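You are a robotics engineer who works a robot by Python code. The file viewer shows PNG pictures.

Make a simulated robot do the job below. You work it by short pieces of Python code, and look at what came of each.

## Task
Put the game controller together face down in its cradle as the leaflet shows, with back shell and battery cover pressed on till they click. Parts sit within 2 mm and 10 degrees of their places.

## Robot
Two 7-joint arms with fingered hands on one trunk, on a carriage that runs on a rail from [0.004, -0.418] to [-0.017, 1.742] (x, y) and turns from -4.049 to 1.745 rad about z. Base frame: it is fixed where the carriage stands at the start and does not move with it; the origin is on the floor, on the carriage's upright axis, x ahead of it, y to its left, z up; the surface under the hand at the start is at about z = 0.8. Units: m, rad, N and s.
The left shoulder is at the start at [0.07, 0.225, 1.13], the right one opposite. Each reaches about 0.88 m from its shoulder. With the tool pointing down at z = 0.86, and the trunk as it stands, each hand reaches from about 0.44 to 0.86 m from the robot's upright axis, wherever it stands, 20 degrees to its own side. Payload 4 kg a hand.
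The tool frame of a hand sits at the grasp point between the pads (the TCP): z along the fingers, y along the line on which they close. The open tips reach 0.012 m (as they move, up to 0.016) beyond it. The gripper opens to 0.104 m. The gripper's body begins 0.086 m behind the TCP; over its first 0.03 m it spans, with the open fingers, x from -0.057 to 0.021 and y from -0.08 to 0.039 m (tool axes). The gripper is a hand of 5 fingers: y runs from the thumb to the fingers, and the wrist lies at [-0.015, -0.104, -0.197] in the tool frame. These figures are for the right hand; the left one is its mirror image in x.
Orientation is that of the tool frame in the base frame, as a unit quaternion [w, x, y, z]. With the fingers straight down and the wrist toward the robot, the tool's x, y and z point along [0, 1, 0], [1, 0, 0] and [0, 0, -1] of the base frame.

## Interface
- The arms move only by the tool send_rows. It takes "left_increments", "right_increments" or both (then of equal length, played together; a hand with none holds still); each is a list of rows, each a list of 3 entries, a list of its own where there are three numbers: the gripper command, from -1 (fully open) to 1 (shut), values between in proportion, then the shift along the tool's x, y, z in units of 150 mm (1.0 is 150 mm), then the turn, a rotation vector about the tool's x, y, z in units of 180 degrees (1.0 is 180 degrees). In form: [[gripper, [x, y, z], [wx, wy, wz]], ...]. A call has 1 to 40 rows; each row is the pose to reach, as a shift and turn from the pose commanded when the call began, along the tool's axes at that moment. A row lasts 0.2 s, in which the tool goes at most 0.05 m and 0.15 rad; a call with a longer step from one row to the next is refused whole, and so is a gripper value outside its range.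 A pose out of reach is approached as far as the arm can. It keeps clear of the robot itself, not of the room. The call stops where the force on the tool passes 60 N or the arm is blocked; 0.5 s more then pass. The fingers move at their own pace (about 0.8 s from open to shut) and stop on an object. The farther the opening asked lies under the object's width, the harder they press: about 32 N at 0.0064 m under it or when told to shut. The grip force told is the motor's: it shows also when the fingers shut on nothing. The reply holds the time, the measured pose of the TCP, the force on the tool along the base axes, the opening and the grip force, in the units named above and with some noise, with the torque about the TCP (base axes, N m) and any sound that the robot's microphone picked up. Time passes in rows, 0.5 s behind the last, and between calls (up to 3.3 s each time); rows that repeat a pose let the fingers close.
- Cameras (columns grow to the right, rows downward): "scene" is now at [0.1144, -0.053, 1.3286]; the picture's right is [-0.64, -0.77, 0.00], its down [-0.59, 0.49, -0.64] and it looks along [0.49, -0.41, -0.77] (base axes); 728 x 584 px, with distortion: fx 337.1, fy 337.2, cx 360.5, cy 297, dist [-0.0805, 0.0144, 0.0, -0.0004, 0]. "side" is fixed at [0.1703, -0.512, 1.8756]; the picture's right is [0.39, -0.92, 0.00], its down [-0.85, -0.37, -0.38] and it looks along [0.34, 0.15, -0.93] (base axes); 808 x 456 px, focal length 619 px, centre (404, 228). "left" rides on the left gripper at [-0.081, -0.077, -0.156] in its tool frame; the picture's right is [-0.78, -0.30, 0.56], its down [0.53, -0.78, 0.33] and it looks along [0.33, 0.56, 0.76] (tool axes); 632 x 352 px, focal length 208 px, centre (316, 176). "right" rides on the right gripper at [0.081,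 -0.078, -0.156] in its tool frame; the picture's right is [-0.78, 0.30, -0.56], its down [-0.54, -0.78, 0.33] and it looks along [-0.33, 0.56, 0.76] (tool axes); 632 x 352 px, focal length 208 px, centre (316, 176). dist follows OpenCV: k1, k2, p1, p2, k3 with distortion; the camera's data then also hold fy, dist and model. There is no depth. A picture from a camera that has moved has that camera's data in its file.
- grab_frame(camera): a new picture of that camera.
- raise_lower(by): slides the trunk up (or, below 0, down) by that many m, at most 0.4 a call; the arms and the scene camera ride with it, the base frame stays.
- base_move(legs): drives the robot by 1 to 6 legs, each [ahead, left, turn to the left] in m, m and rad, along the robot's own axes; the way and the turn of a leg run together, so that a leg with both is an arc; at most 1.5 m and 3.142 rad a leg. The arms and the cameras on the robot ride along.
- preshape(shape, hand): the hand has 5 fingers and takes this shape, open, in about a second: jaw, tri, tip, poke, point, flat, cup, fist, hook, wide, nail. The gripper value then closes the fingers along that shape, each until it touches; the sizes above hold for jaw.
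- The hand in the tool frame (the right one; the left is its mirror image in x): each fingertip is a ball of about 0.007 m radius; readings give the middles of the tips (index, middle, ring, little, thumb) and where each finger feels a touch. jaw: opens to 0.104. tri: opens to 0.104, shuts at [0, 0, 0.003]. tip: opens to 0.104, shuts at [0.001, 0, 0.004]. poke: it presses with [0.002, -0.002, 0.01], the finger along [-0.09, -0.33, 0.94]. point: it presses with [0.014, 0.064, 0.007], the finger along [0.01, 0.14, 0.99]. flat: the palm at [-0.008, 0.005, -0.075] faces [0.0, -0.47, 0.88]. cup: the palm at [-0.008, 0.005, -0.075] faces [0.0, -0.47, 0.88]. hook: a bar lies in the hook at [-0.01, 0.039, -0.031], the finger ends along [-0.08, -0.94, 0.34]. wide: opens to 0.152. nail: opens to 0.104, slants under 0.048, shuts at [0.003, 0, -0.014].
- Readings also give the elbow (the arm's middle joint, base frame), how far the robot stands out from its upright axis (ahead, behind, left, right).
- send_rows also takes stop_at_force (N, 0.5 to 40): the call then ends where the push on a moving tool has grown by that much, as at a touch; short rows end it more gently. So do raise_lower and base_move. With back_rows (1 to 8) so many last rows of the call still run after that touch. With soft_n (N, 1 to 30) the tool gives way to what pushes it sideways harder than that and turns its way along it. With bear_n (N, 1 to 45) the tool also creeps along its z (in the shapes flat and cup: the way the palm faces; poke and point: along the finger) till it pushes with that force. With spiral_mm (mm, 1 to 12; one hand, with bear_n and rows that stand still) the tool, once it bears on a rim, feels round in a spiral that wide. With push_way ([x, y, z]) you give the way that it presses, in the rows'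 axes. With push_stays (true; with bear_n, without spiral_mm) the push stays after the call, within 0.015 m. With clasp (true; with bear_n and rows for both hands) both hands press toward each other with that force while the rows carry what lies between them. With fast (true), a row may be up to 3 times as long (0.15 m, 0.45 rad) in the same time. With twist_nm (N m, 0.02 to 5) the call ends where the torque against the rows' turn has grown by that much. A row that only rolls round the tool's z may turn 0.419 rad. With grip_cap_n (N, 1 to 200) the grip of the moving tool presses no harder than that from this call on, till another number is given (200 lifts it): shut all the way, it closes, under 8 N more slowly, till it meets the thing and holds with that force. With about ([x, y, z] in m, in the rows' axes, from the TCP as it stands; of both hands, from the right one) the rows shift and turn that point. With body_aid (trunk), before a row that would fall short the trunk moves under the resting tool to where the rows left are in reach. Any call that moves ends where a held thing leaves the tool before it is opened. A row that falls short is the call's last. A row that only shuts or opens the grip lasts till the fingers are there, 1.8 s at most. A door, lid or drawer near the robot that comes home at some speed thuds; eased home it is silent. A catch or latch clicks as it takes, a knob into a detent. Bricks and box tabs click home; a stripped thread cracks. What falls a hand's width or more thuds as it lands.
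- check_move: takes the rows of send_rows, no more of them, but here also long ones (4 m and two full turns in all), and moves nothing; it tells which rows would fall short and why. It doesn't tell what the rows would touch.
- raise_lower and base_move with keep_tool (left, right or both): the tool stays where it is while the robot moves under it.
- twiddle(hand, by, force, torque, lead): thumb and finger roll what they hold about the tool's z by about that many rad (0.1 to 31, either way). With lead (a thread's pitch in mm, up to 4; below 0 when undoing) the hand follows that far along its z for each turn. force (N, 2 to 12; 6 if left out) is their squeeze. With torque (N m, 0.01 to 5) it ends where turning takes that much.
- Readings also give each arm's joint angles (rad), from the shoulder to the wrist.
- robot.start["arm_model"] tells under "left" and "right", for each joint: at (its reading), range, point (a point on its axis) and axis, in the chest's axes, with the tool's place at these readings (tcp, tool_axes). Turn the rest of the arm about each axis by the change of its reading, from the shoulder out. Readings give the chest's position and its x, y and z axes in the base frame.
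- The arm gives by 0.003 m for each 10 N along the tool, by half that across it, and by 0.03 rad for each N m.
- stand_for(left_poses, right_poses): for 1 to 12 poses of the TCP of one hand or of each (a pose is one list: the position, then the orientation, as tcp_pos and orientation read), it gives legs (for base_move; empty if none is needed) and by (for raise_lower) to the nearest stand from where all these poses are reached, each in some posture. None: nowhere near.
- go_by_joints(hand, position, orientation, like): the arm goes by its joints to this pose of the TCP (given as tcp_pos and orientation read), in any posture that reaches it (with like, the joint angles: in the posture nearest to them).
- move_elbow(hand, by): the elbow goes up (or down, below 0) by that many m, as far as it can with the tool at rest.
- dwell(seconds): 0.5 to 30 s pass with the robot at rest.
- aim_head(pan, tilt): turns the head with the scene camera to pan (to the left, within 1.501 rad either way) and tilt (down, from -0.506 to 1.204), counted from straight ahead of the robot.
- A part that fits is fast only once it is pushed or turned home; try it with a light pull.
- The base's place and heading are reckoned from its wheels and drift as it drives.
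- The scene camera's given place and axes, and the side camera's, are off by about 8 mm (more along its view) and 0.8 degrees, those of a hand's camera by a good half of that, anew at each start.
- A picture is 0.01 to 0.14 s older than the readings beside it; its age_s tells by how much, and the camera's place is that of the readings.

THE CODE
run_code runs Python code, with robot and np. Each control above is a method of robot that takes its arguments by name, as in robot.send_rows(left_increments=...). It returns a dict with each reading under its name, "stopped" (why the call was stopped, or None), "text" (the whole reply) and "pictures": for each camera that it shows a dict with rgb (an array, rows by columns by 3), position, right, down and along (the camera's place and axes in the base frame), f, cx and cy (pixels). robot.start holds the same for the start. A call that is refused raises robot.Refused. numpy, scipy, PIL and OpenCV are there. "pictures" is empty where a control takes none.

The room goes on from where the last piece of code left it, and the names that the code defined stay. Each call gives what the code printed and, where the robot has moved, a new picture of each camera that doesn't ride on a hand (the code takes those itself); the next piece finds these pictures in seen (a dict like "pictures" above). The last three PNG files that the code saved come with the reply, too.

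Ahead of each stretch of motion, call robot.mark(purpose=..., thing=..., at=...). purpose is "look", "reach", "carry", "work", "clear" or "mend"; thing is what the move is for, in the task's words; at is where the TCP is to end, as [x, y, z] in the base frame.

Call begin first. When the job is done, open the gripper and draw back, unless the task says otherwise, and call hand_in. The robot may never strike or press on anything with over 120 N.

Request:
begin()

```text
The code runs in /workdir/runs/start0.
time_s: 0.0
left_tcp_pos: [0.6157, -0.0331, 1.1073]
left_orientation: [0.0, 0.708, 0.707, 0.0]
left_ft_force: [0.2, -0.7, 0.6]
left_ft_torque: [0.01, 0.0, 0.02]
left_opening: 0.1034
left_gripper_force: 0.1
left_shape: jaw
left_fingertips: [[-0.0058, 0.0581, 0.0033], [0.0109, 0.0589, 0.0038], [0.0284, 0.0609, 0.0003], [0.0435, 0.0568, -0.0187], [0.0005, -0.059, 0.0013]]
left_joint angles: [1.492, 0.035, -0.888, 1.389, 0.684, -1.904, 0.93]
left_elbow: [0.4092, 0.222, 1.1166]
right_tcp_pos: [0.3437, -0.5214, 1.0828]
right_orientation: [0.001, 0.707, 0.707, 0.0]
right_ft_force: [0.6, 1.1, -0.2]
right_ft_torque: [0.0, 0.0, 0.0]
right_opening: 0.1038
right_gripper_force: 0.2
right_shape: jaw
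right_fingertips: [[0.0063, 0.058, 0.0024], [-0.0111, 0.0591, 0.0036], [-0.0278, 0.0588, 0.0003], [-0.0438, 0.0577, -0.0188], [0.0003, -0.0594, 0.002]]
right_joint angles: [0.951, 2.213, -0.803, 2.021, 2.026, -0.983, -0.047]
right_elbow: [-0.0778, -0.5057, 1.2517]
trunk travel left (down, up): [-0.625, 0.315]
robot x, y, heading: [-0.0037, -0.0025, 0.0]
stands out: [0.692, 0.228, 1.963, 0.639]
chest position: [0.0008, 0.0017, 1.1296]
chest axes: [[1.0, 0.0, 0.0], [0.0, 1.0, 0.0], [0.0, 0.0, 1.0]]
head pan, tilt: [-0.689, 0.878]
at 0 s; pictures: scene, side
```

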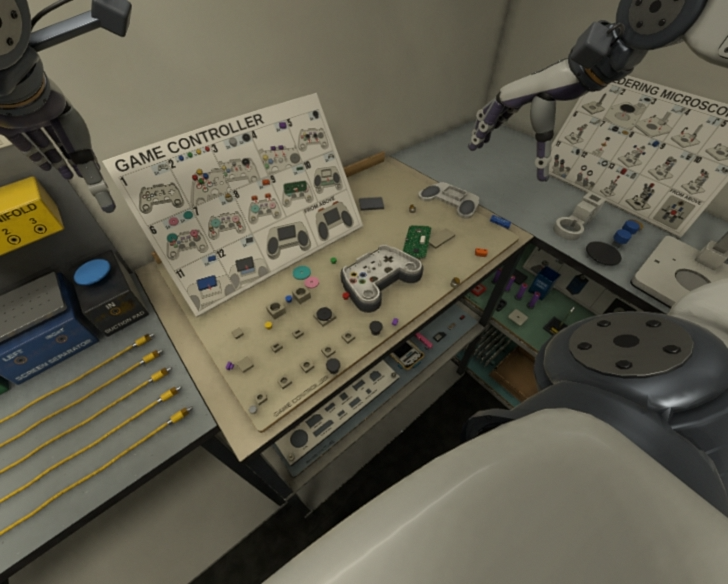

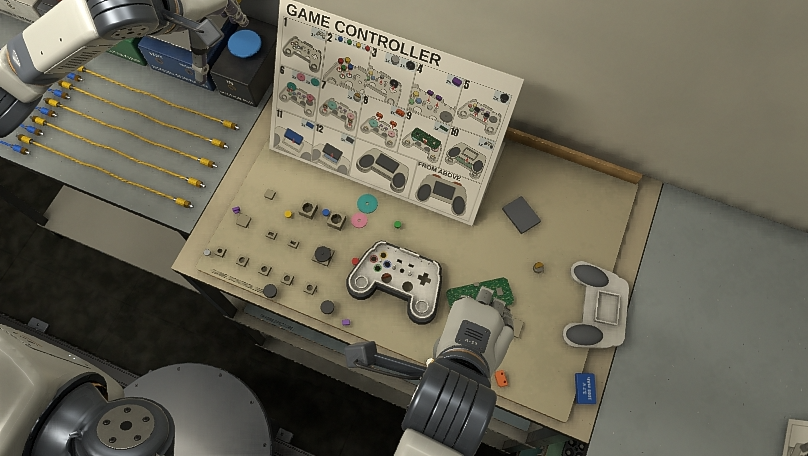

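```python
from PIL import Image
import cv2, os, json
print(robot.start.keys())
for k,v in robot.start['pictures'].items():
    print(k,{a:(b if a!='rgb' else b.shape) for a,b in v.items()})
print(robot.start['arm_model'])
print(os.getcwd())
def crop(p,box,s,name):
    im=Image.fromarray(p['rgb'] if isinstance(p,dict) else p).crop(box)
    im=im.resize((int(im.width*s),int(im.height*s)),Image.LANCZOS); im.save(name); return im
P0=robot.start['pictures']
crop(P0['side'],(260,0,540,235),5,'a.png')
crop(P0['side'],(180,170,460,350),5,'b.png')
crop(P0['scene'],(95,85,375,325),5,'c.png')
```

```text
dict_keys(['stopped', 'text', 'time_s', 'left_tcp_pos', 'left_orientation', 'left_ft_force', 'left_ft_torque', 'left_opening', 'left_gripper_force', 'left_shape', 'left_fingertips', 'left_joint angles', 'left_elbow', 'right_tcp_pos', 'right_orientation', 'right_ft_force', 'right_ft_torque', 'right_opening', 'right_gripper_force', 'right_shape', 'right_fingertips', 'right_joint angles', 'right_elbow', 'trunk travel left (down, up)', 'robot x, y, heading', 'stands out', 'chest position', 'chest axes', 'head pan, tilt', 'pictures', 'arm_model'])
scene {'position': array([ 0.1144, -0.053 ,  1.3286]), 'right': array([-0.6358, -0.7719,  0.    ]), 'down': array([-0.594 ,  0.4892, -0.6387]), 'along': array([ 0.493 , -0.406 , -0.7695]), 'f': 337.1, 'cx': 360.5, 'cy': 297.0, 'fy': 337.2, 'dist': array([-0.0805,  0.0144,  0.    , -0.0004,  0.    ]), 'model': 'radial', 'age_s': 0.029, 'rgb': (584, 728, 3)}
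right {'position': array([ 0.2665, -0.4402,  1.2378]), 'right': array([ 0.2961, -0.7756,  0.5574]), 'down': array([-0.7775, -0.5348, -0.3312]), 'along': array([ 0.5549, -0.3353, -0.7614]), 'f': 208.1, 'cx': 316.0, 'cy': 176.0, 'age_s': 0.038, 'rgb': (352, 632, 3)}
left {'position': array([ 0.5383, -0.1135,  1.2627]), 'right': array([-0.2969, -0.7766, -0.5557]), 'down': array([-0.7773,  0.5345, -0.3317]), 'along': array([ 0.5547,  0.3335, -0.7623]), 'f': 208.1, 'cx': 316.0, 'cy': 176.0, 'age_s': 0.038, 'rgb': (352, 632, 3)}
side {'position': array([ 0.1703, -0.512 ,  1.8756]), 'right': array([ 0.3943, -0.919 ,  0.    ]), 'down': array([-0.8518, -0.3655, -0.3752]), 'along': array([ 0.3448,  0.148 , -0.9269]), 'f': 619.0, 'cx': 404.0, 'cy': 228.0, 'age_s': 0.102, 'rgb': (456, 808, 3)}
{'left': {'at': [1.49261, 0.03543, -0.88907, 1.38981, 0.6833, -1.9045, 0.92956], 'range': [[-1.15192, 2.96706], [-0.40143, 2.56563], [-2.56563, 2.56563], [0.03491, 2.51327], [-2.86234, 2.86234], [-2.00713, 2.00713], [-3.00197, 3.00197]], 'point': [[0.07, 0.155, 0.0], [0.07, 0.225, 0.0], [0.1716, 0.2286, -0.008], [0.4103, 0.2215, -0.014], [0.4557, 0.1475, 0.0438], [0.5111, -0.0172, 0.1748], [0.5442, -0.0172, 0.1308]], 'axis': [[0.0, -1.0, 0.0], [0.0781, 0.0, 0.9969], [-0.9963, -0.0354, 0.078], [-0.0384, -0.6297, -0.7759], [-0.2547, 0.757, -0.6018], [-0.6398, -0.5985, -0.4821], [-0.6016, -0.0002, 0.7988]], 'slides': [False, False, False, False, False, False, False], 'tcp': [0.6155, -0.0322, -0.0225], 'tool_axes': [[-0.0004, 1.0, 0.0], [1.0, 0.0004, -0.0003], [-0.0003, 0.0, -1.0]]}, 'right': {'at': [0.95173, 2.21325, -0.80372, 2.02127, 2.02633, -0.98192, -0.04765], 'range': [[-1.15192, 2.96706], [-0.40143, 2.56563], [-2.56563, 2.56563], [0.03491, 2.51327], [-2.86234, 2.86234], [-2.00713, 2.00713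], [-3.00197, 3.00197]], 'point': [[0.07, -0.155, 0.0], [0.07, -0.225, 0.0], [0.0202, -0.3067, 0.0355], [-0.0785, -0.5059, 0.1228], [0.0225, -0.5281, 0.1369], [0.2396, -0.5367, 0.1491], [0.2727, -0.5367, 0.1052]], 'axis': [[0.0, -1.0, 0.0], [-0.5803, 0.0, -0.8144], [-0.4879, -0.8007, 0.3476], [-0.0349, 0.4158, 0.9088], [0.9976, -0.0396, 0.0564], [-0.038, -0.9989, -0.0284], [0.6018, -0.0002, -0.7986]], 'slides': [False, False, False, False, False, False, False], 'tcp': [0.344, -0.5218, -0.0481], 'tool_axes': [[-0.0001, 1.0, -0.0003], [1.0, 0.0001, 0.0], [0.0, -0.0003, -1.0]]}}
/workdir/runs/start0
at 0 s; pictures: a.png, b.png, c.png
```

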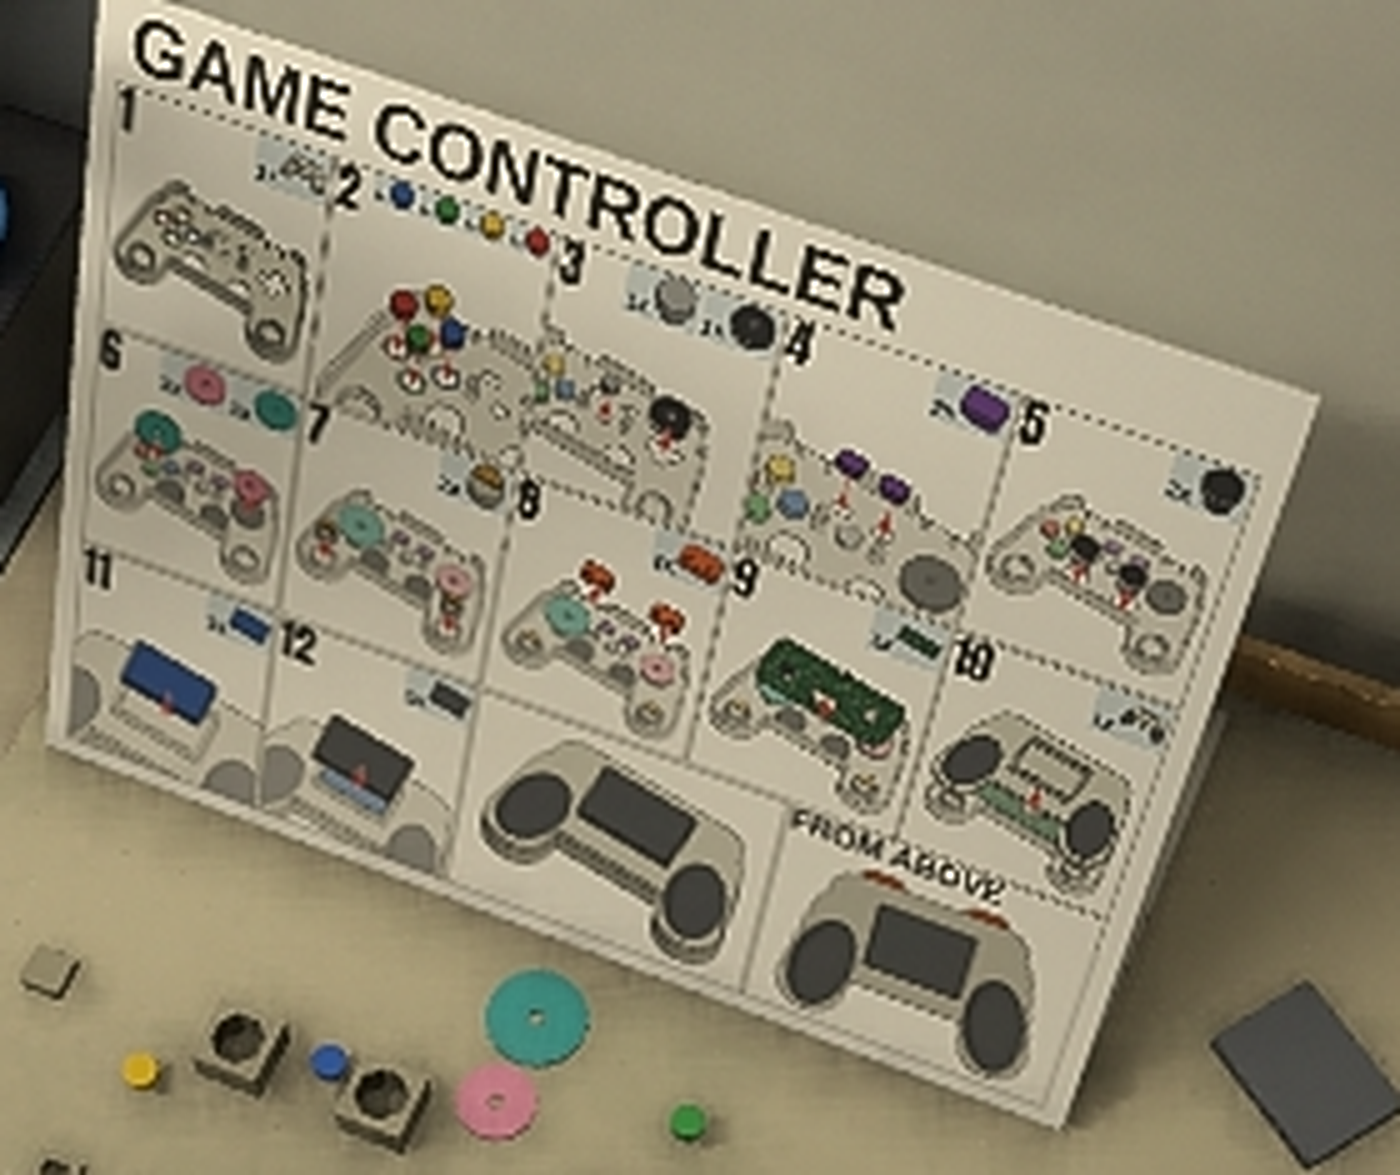

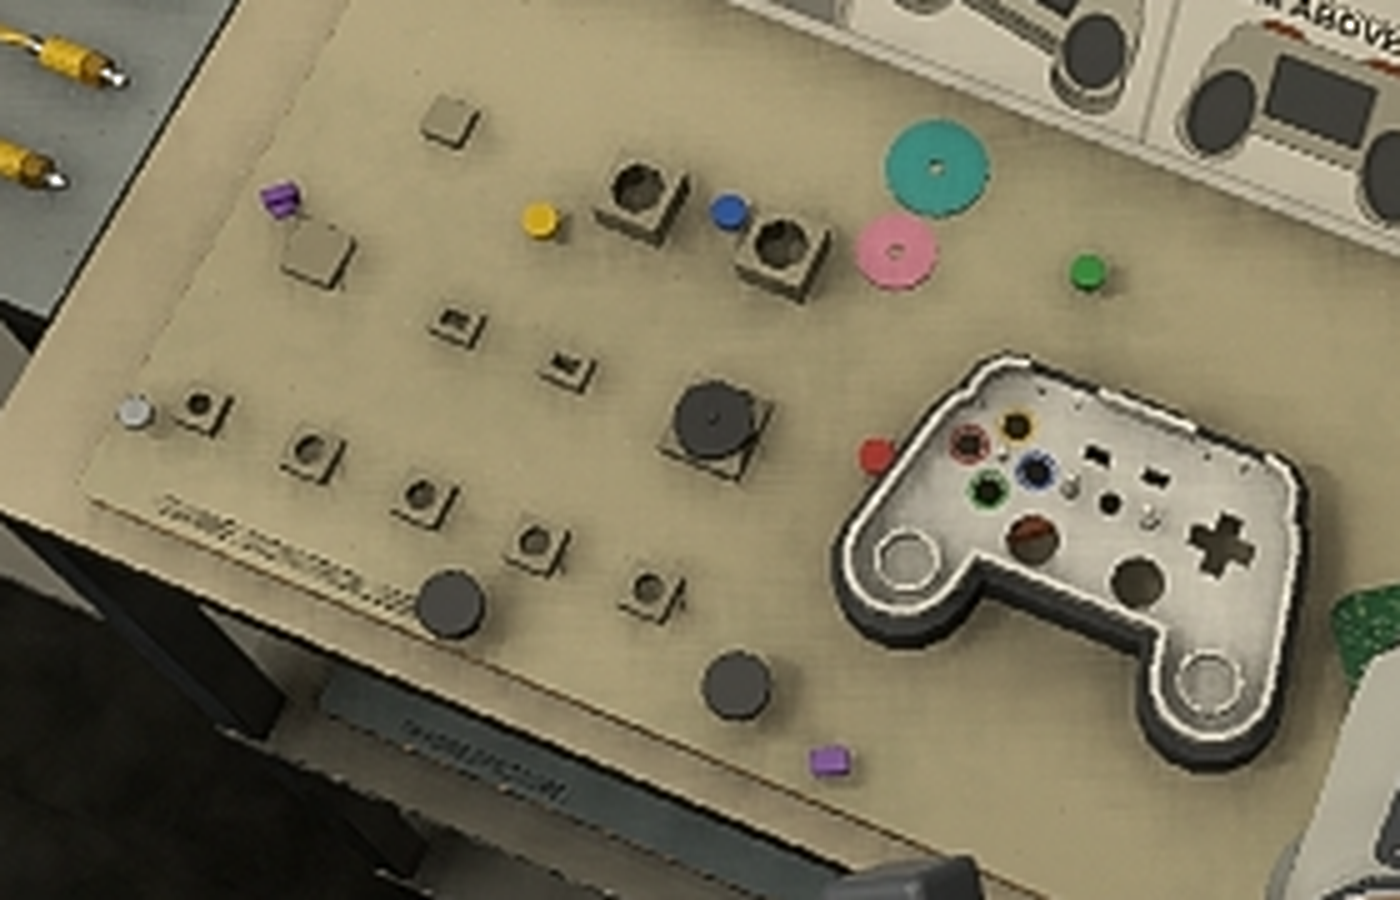

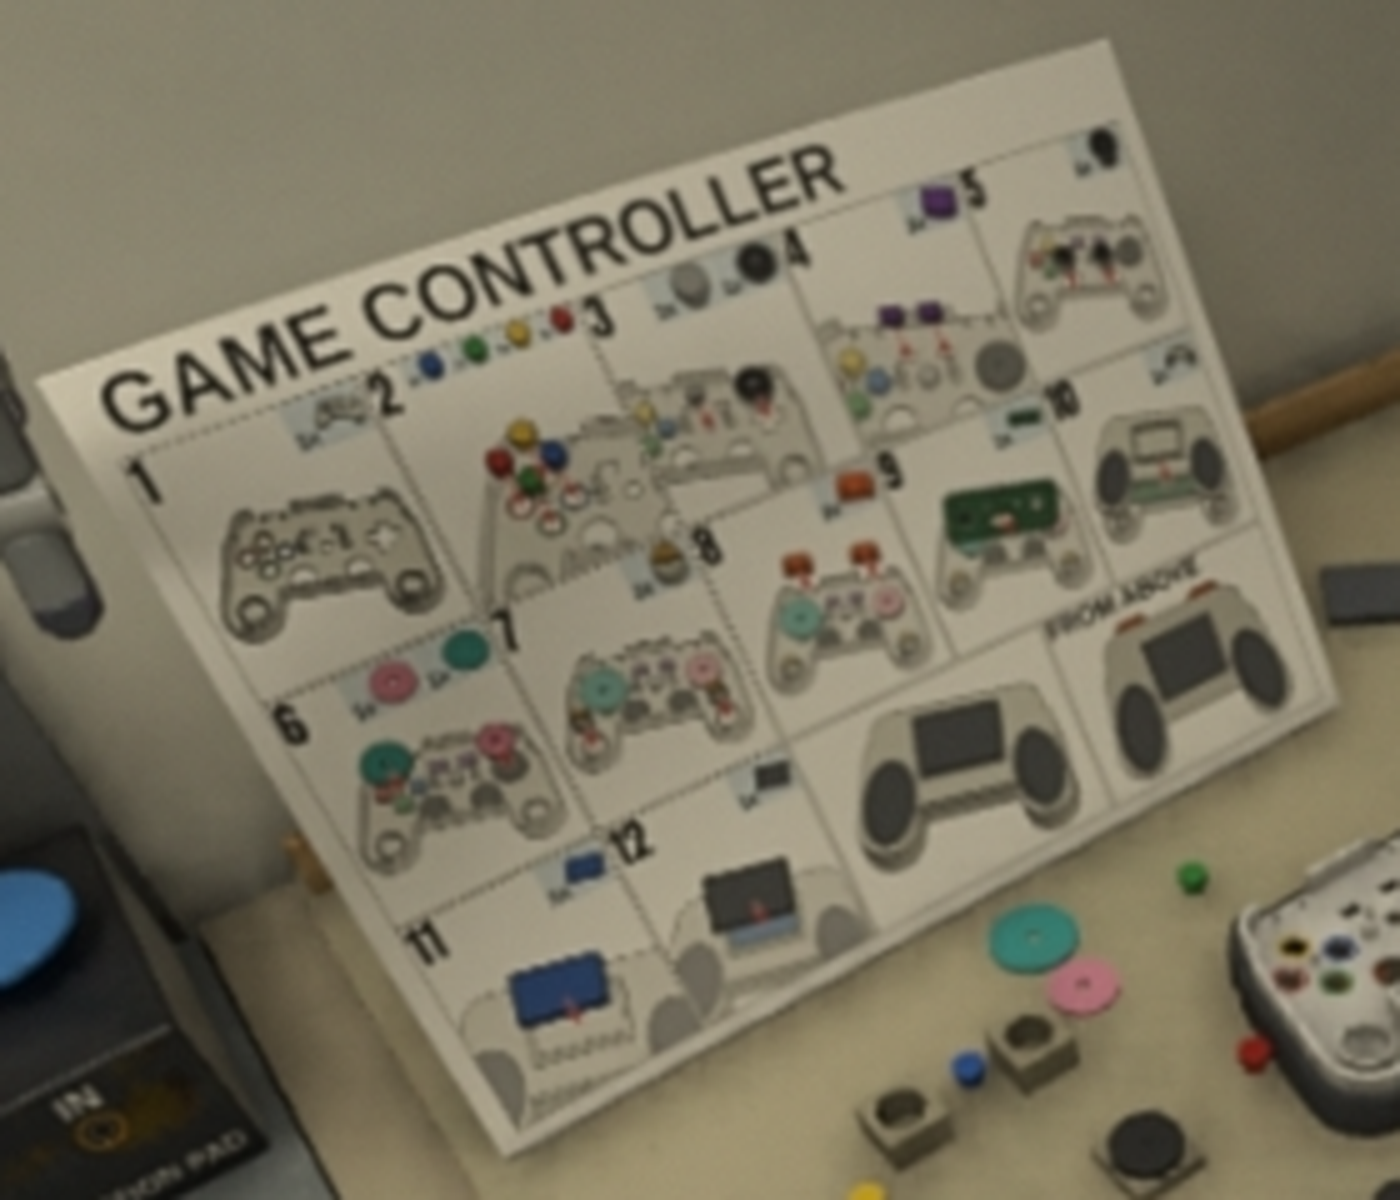

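```python
def grab(cam,n=1):
    ims=[]
    for i in range(n):
        r=robot.grab_frame(camera=cam)
        p=r['pictures'][cam]; ims.append(p['rgb'].astype(np.float32))
    p=dict(p); p['rgb']=np.clip(np.mean(ims,0)+.5,0,255).astype(np.uint8); p['f32']=np.mean(ims,0)
    return p
r=robot.grab_frame(camera='left'); print(r.keys(), r['text'])
A={c:grab(c,8) for c in ['left','right','scene','side']}
crop(A['left'],(0,0,632,352),2.4,'a.png')
crop(A['right'],(0,0,632,352),2.4,'b.png')
crop(A['scene'],(300,150,560,350),6,'c.png')
```

```text
dict_keys(['stopped', 'text', 'taken', 'pictures']) taken
at 0 s; pictures: a.png, b.png, c.png
```

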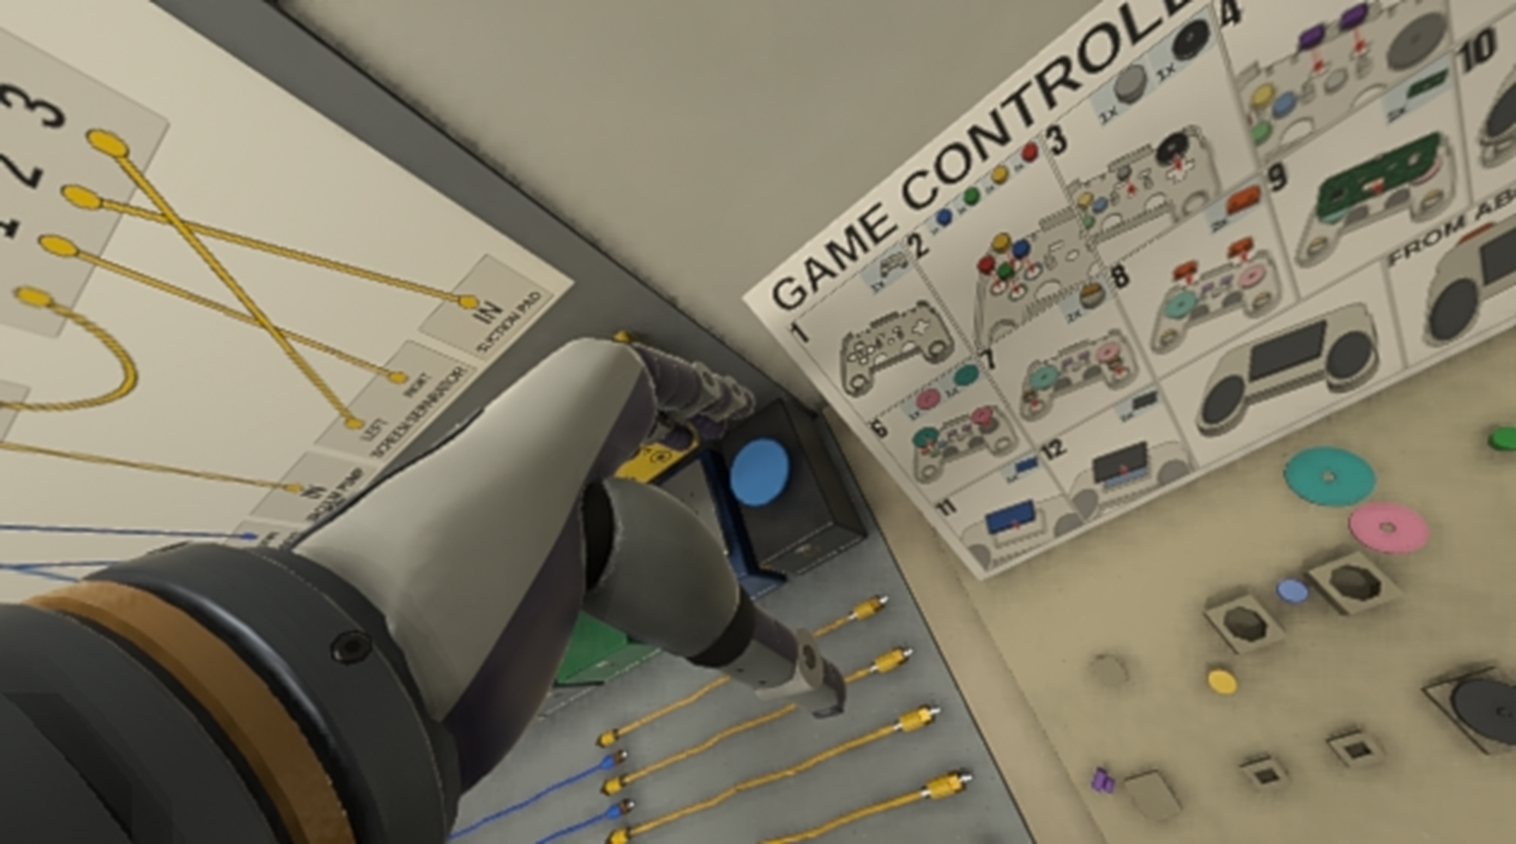

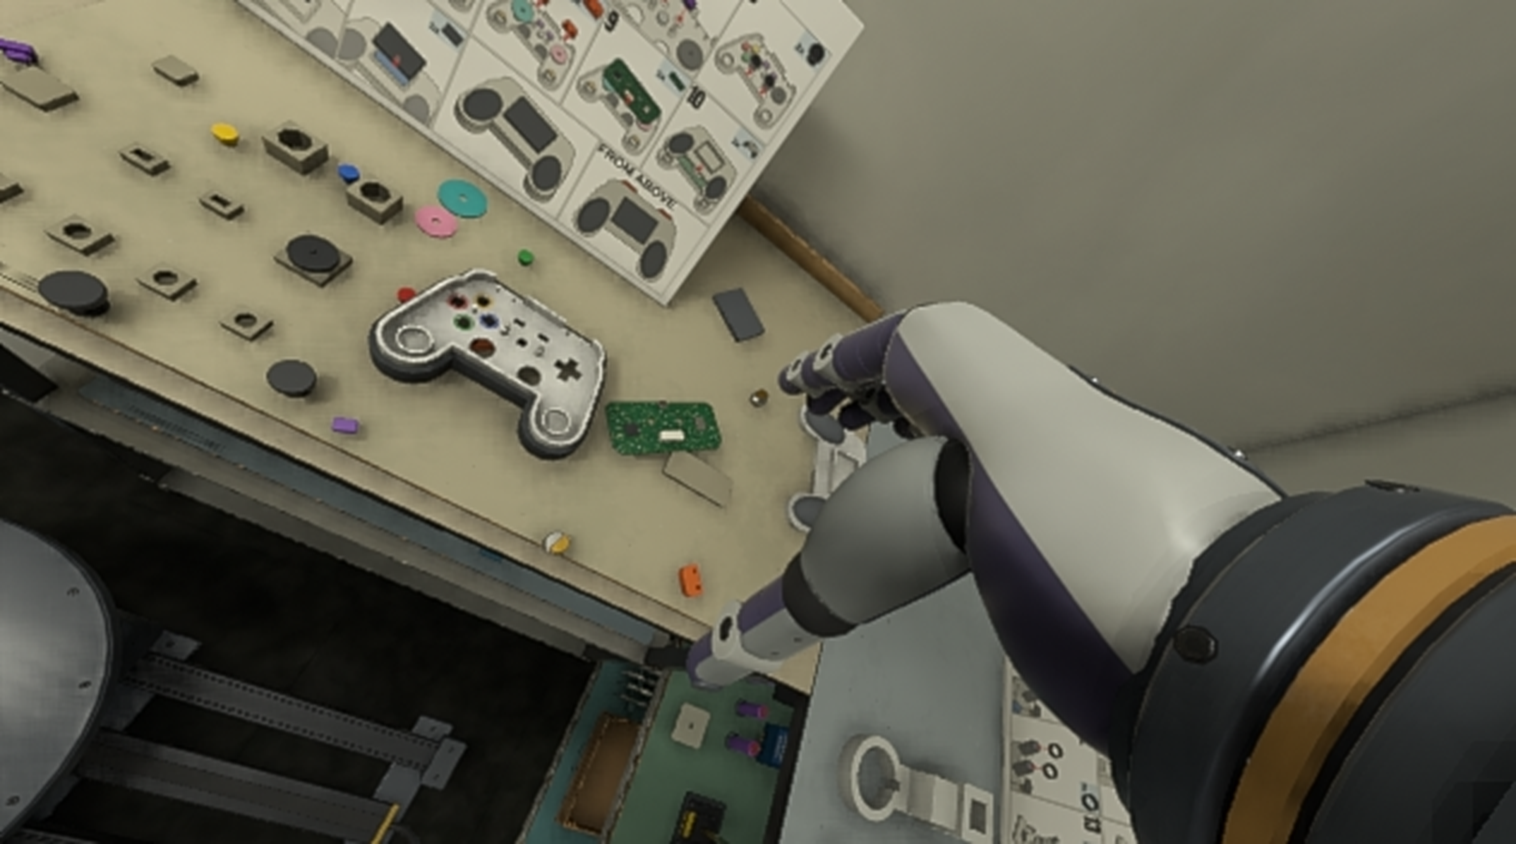

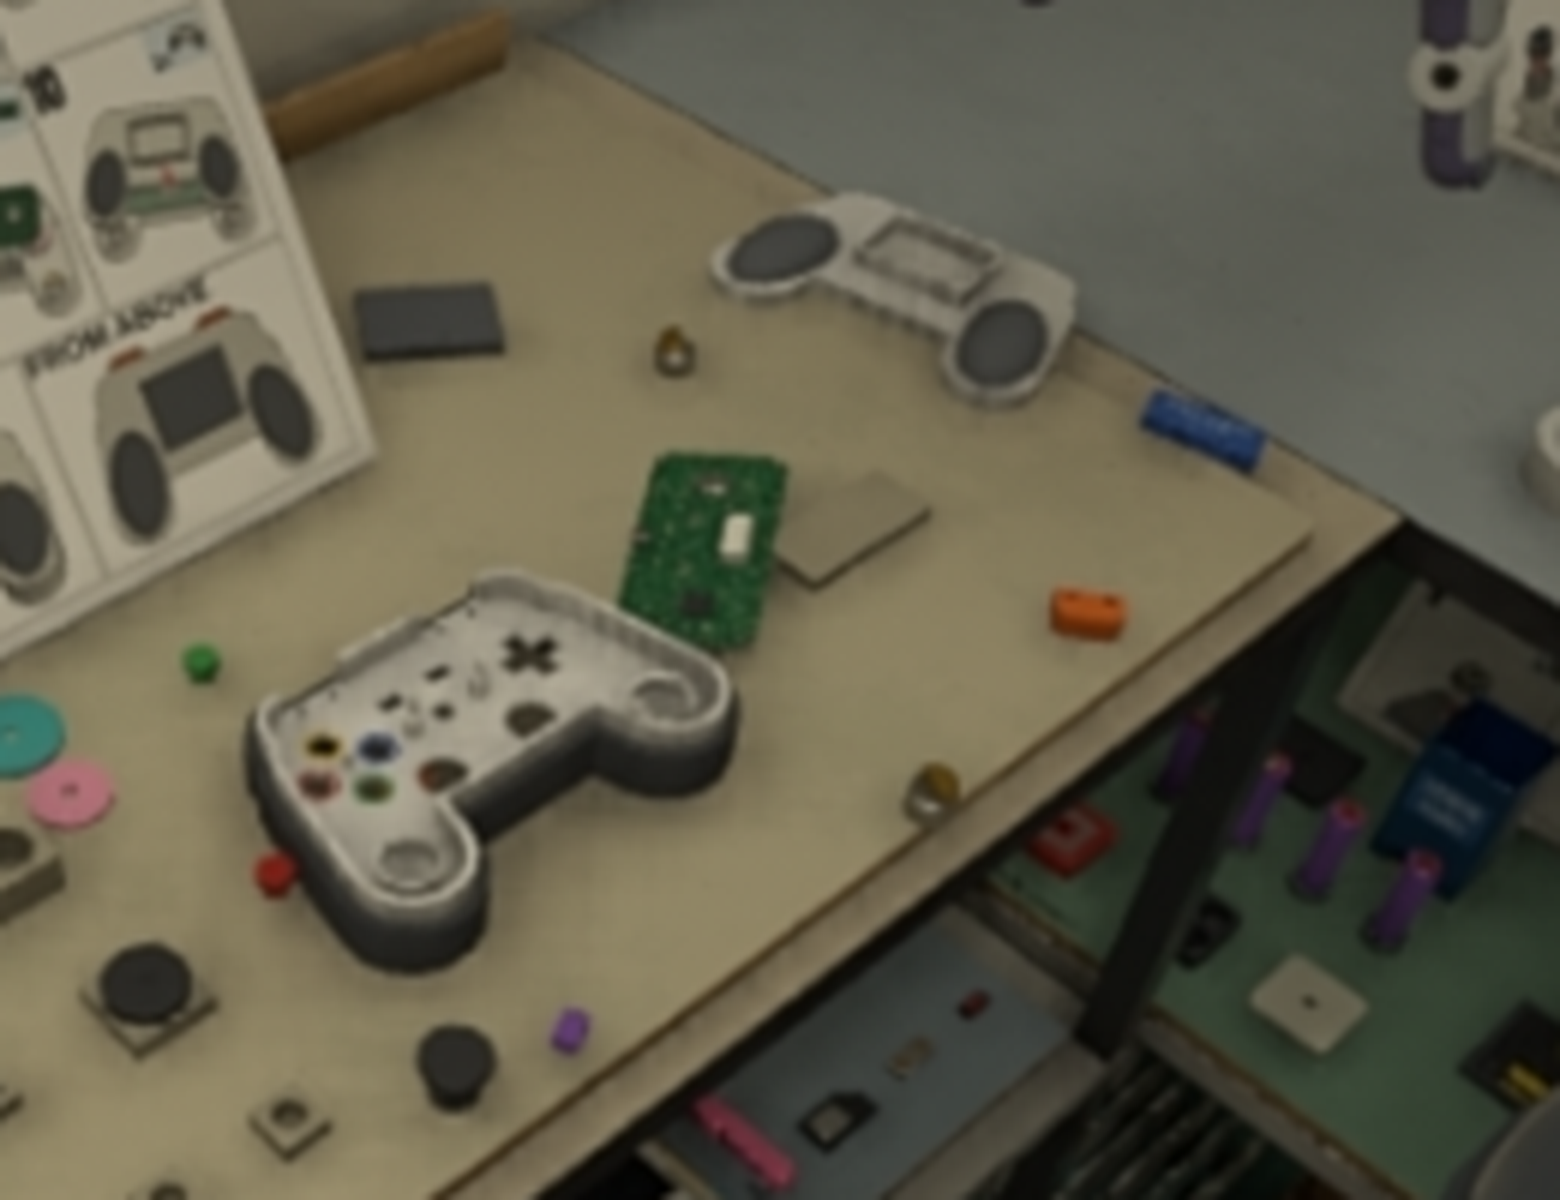

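```python
from scipy.spatial.transform import Rotation as Rot
from scipy.optimize import least_squares
np.set_printoptions(precision=4,suppress=True,linewidth=160)
def camR(p):
    R=np.stack([p['right'],p['down'],p['along']],1).astype(float)
    U,S,Vt=np.linalg.svd(R); return U@Vt
def Kd(p):
    K=np.array([[p['f'],0,p['cx']],[0,p.get('fy',p['f']),p['cy']],[0,0,1.]])
    return K,np.array(p.get('dist',np.zeros(5)),float)
def proj(p,X):
    X=np.atleast_2d(np.array(X,float)); Xc=(X-p['position'])@camR(p)
    K,d=Kd(p); x=Xc[:,0]/Xc[:,2]; y=Xc[:,1]/Xc[:,2]; r2=x*x+y*y
    k=1+d[0]*r2+d[1]*r2*r2+d[4]*r2**3
    xd=x*k+2*d[2]*x*y+d[3]*(r2+2*x*x); yd=y*k+d[2]*(r2+2*y*y)+2*d[3]*x*y
    return np.stack([K[0,0]*xd+K[0,2]-.5,K[1,1]*yd+K[1,2]-.5],1)
def ray(p,uv):
    K,d=Kd(p); uv=np.atleast_2d(np.array(uv,float))+.5
    n=cv2.undistortPoints(uv.reshape(-1,1,2),K,d).reshape(-1,2)
    v=np.c_[n,np.ones(len(n))]@camR(p).T
    return v/np.linalg.norm(v,axis=1,keepdims=True)
def onz(p,uv,z):
    v=ray(p,uv); t=(z-p['position'][2])/v[:,2]; return p['position']+v*t[:,None]
def tri(obs):
    M=np.zeros((3,3)); b=np.zeros(3)
    for p,uv in obs:
        v=ray(p,uv)[0]; Q=np.eye(3)-np.outer(v,v); M+=Q; b+=Q@p['position']
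    X=np.linalg.solve(M,b); return X,[ (proj(p,X)[0]-uv).round(1) for p,uv in obs]
def blob(p,uv,r=7,tol=40):
    im=p['rgb'].astype(float); u,v=int(round(uv[0])),int(round(uv[1]))
    c=im[v-1:v+2,u-1:u+2].reshape(-1,3).mean(0)
    w=im[v-r:v+r+1,u-r:u+r+1]; m=(np.linalg.norm(w-c,axis=2)<tol)
    ys,xs=np.nonzero(m); return np.array([u-r+xs.mean(),v-r+ys.mean()])
pts={'yellow':dict(side=(288,214),scene=(268.5,325),left=(509,284),right=(93.5,55.5)),
'green':dict(side=(397.5,224),scene=(333,260),left=(627,182),right=(219,107)),
'teal':dict(side=(367,203.5),scene=(301.5,272),left=(553.5,198),right=(192.5,82.5)),
'pink':dict(side=(359,220),scene=(311.5,282),left=(578,219.5),right=(181.5,92)),
'blue':dict(side=(325.5,212.5),scene=(288.5,298.5),left=(538.5,246),right=(145,72))}
for k,o in pts.items(): print(k,tri([(A[c],np.array(u)) for c,u in o.items()]))
crop(A['side'],(340,230,455,330),12,'a.png')
crop(A['right'],(145,105,265,200),12,'b.png')
crop(A['side'],(430,180,660,440),5,'c.png')
```

```text
yellow (array([ 0.5028, -0.1466,  0.8208]), [array([5. , 2.2]), array([-2.8, -2.7]), array([-1.9, -2.1]), array([-9.9, -0.4])])
green (array([ 0.5638, -0.3402,  0.8217]), [array([4.5, 2.1]), array([-2.6, -2.2]), array([ 1.7, -2.5]), array([-6.3,  0.3])])
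teal (array([ 0.5815, -0.2704,  0.8163]), [array([4.6, 2. ]), array([-2.4, -2.2]), array([ 0.2, -2.1]), array([-6.6, -0. ])])
pink (array([ 0.5452, -0.2707,  0.816 ]), [array([4.6, 2.1]), array([-2.7, -2.4]), array([ 0. , -2.1]), array([-7.1,  0.2])])
blue (array([ 0.5328, -0.2092,  0.8217]), [array([4.9, 2. ]), array([-2.5, -2.6]), array([-1.3, -1.8]), array([-8.1, -0.1])])
at 0 s; pictures: a.png, b.png, c.png
```

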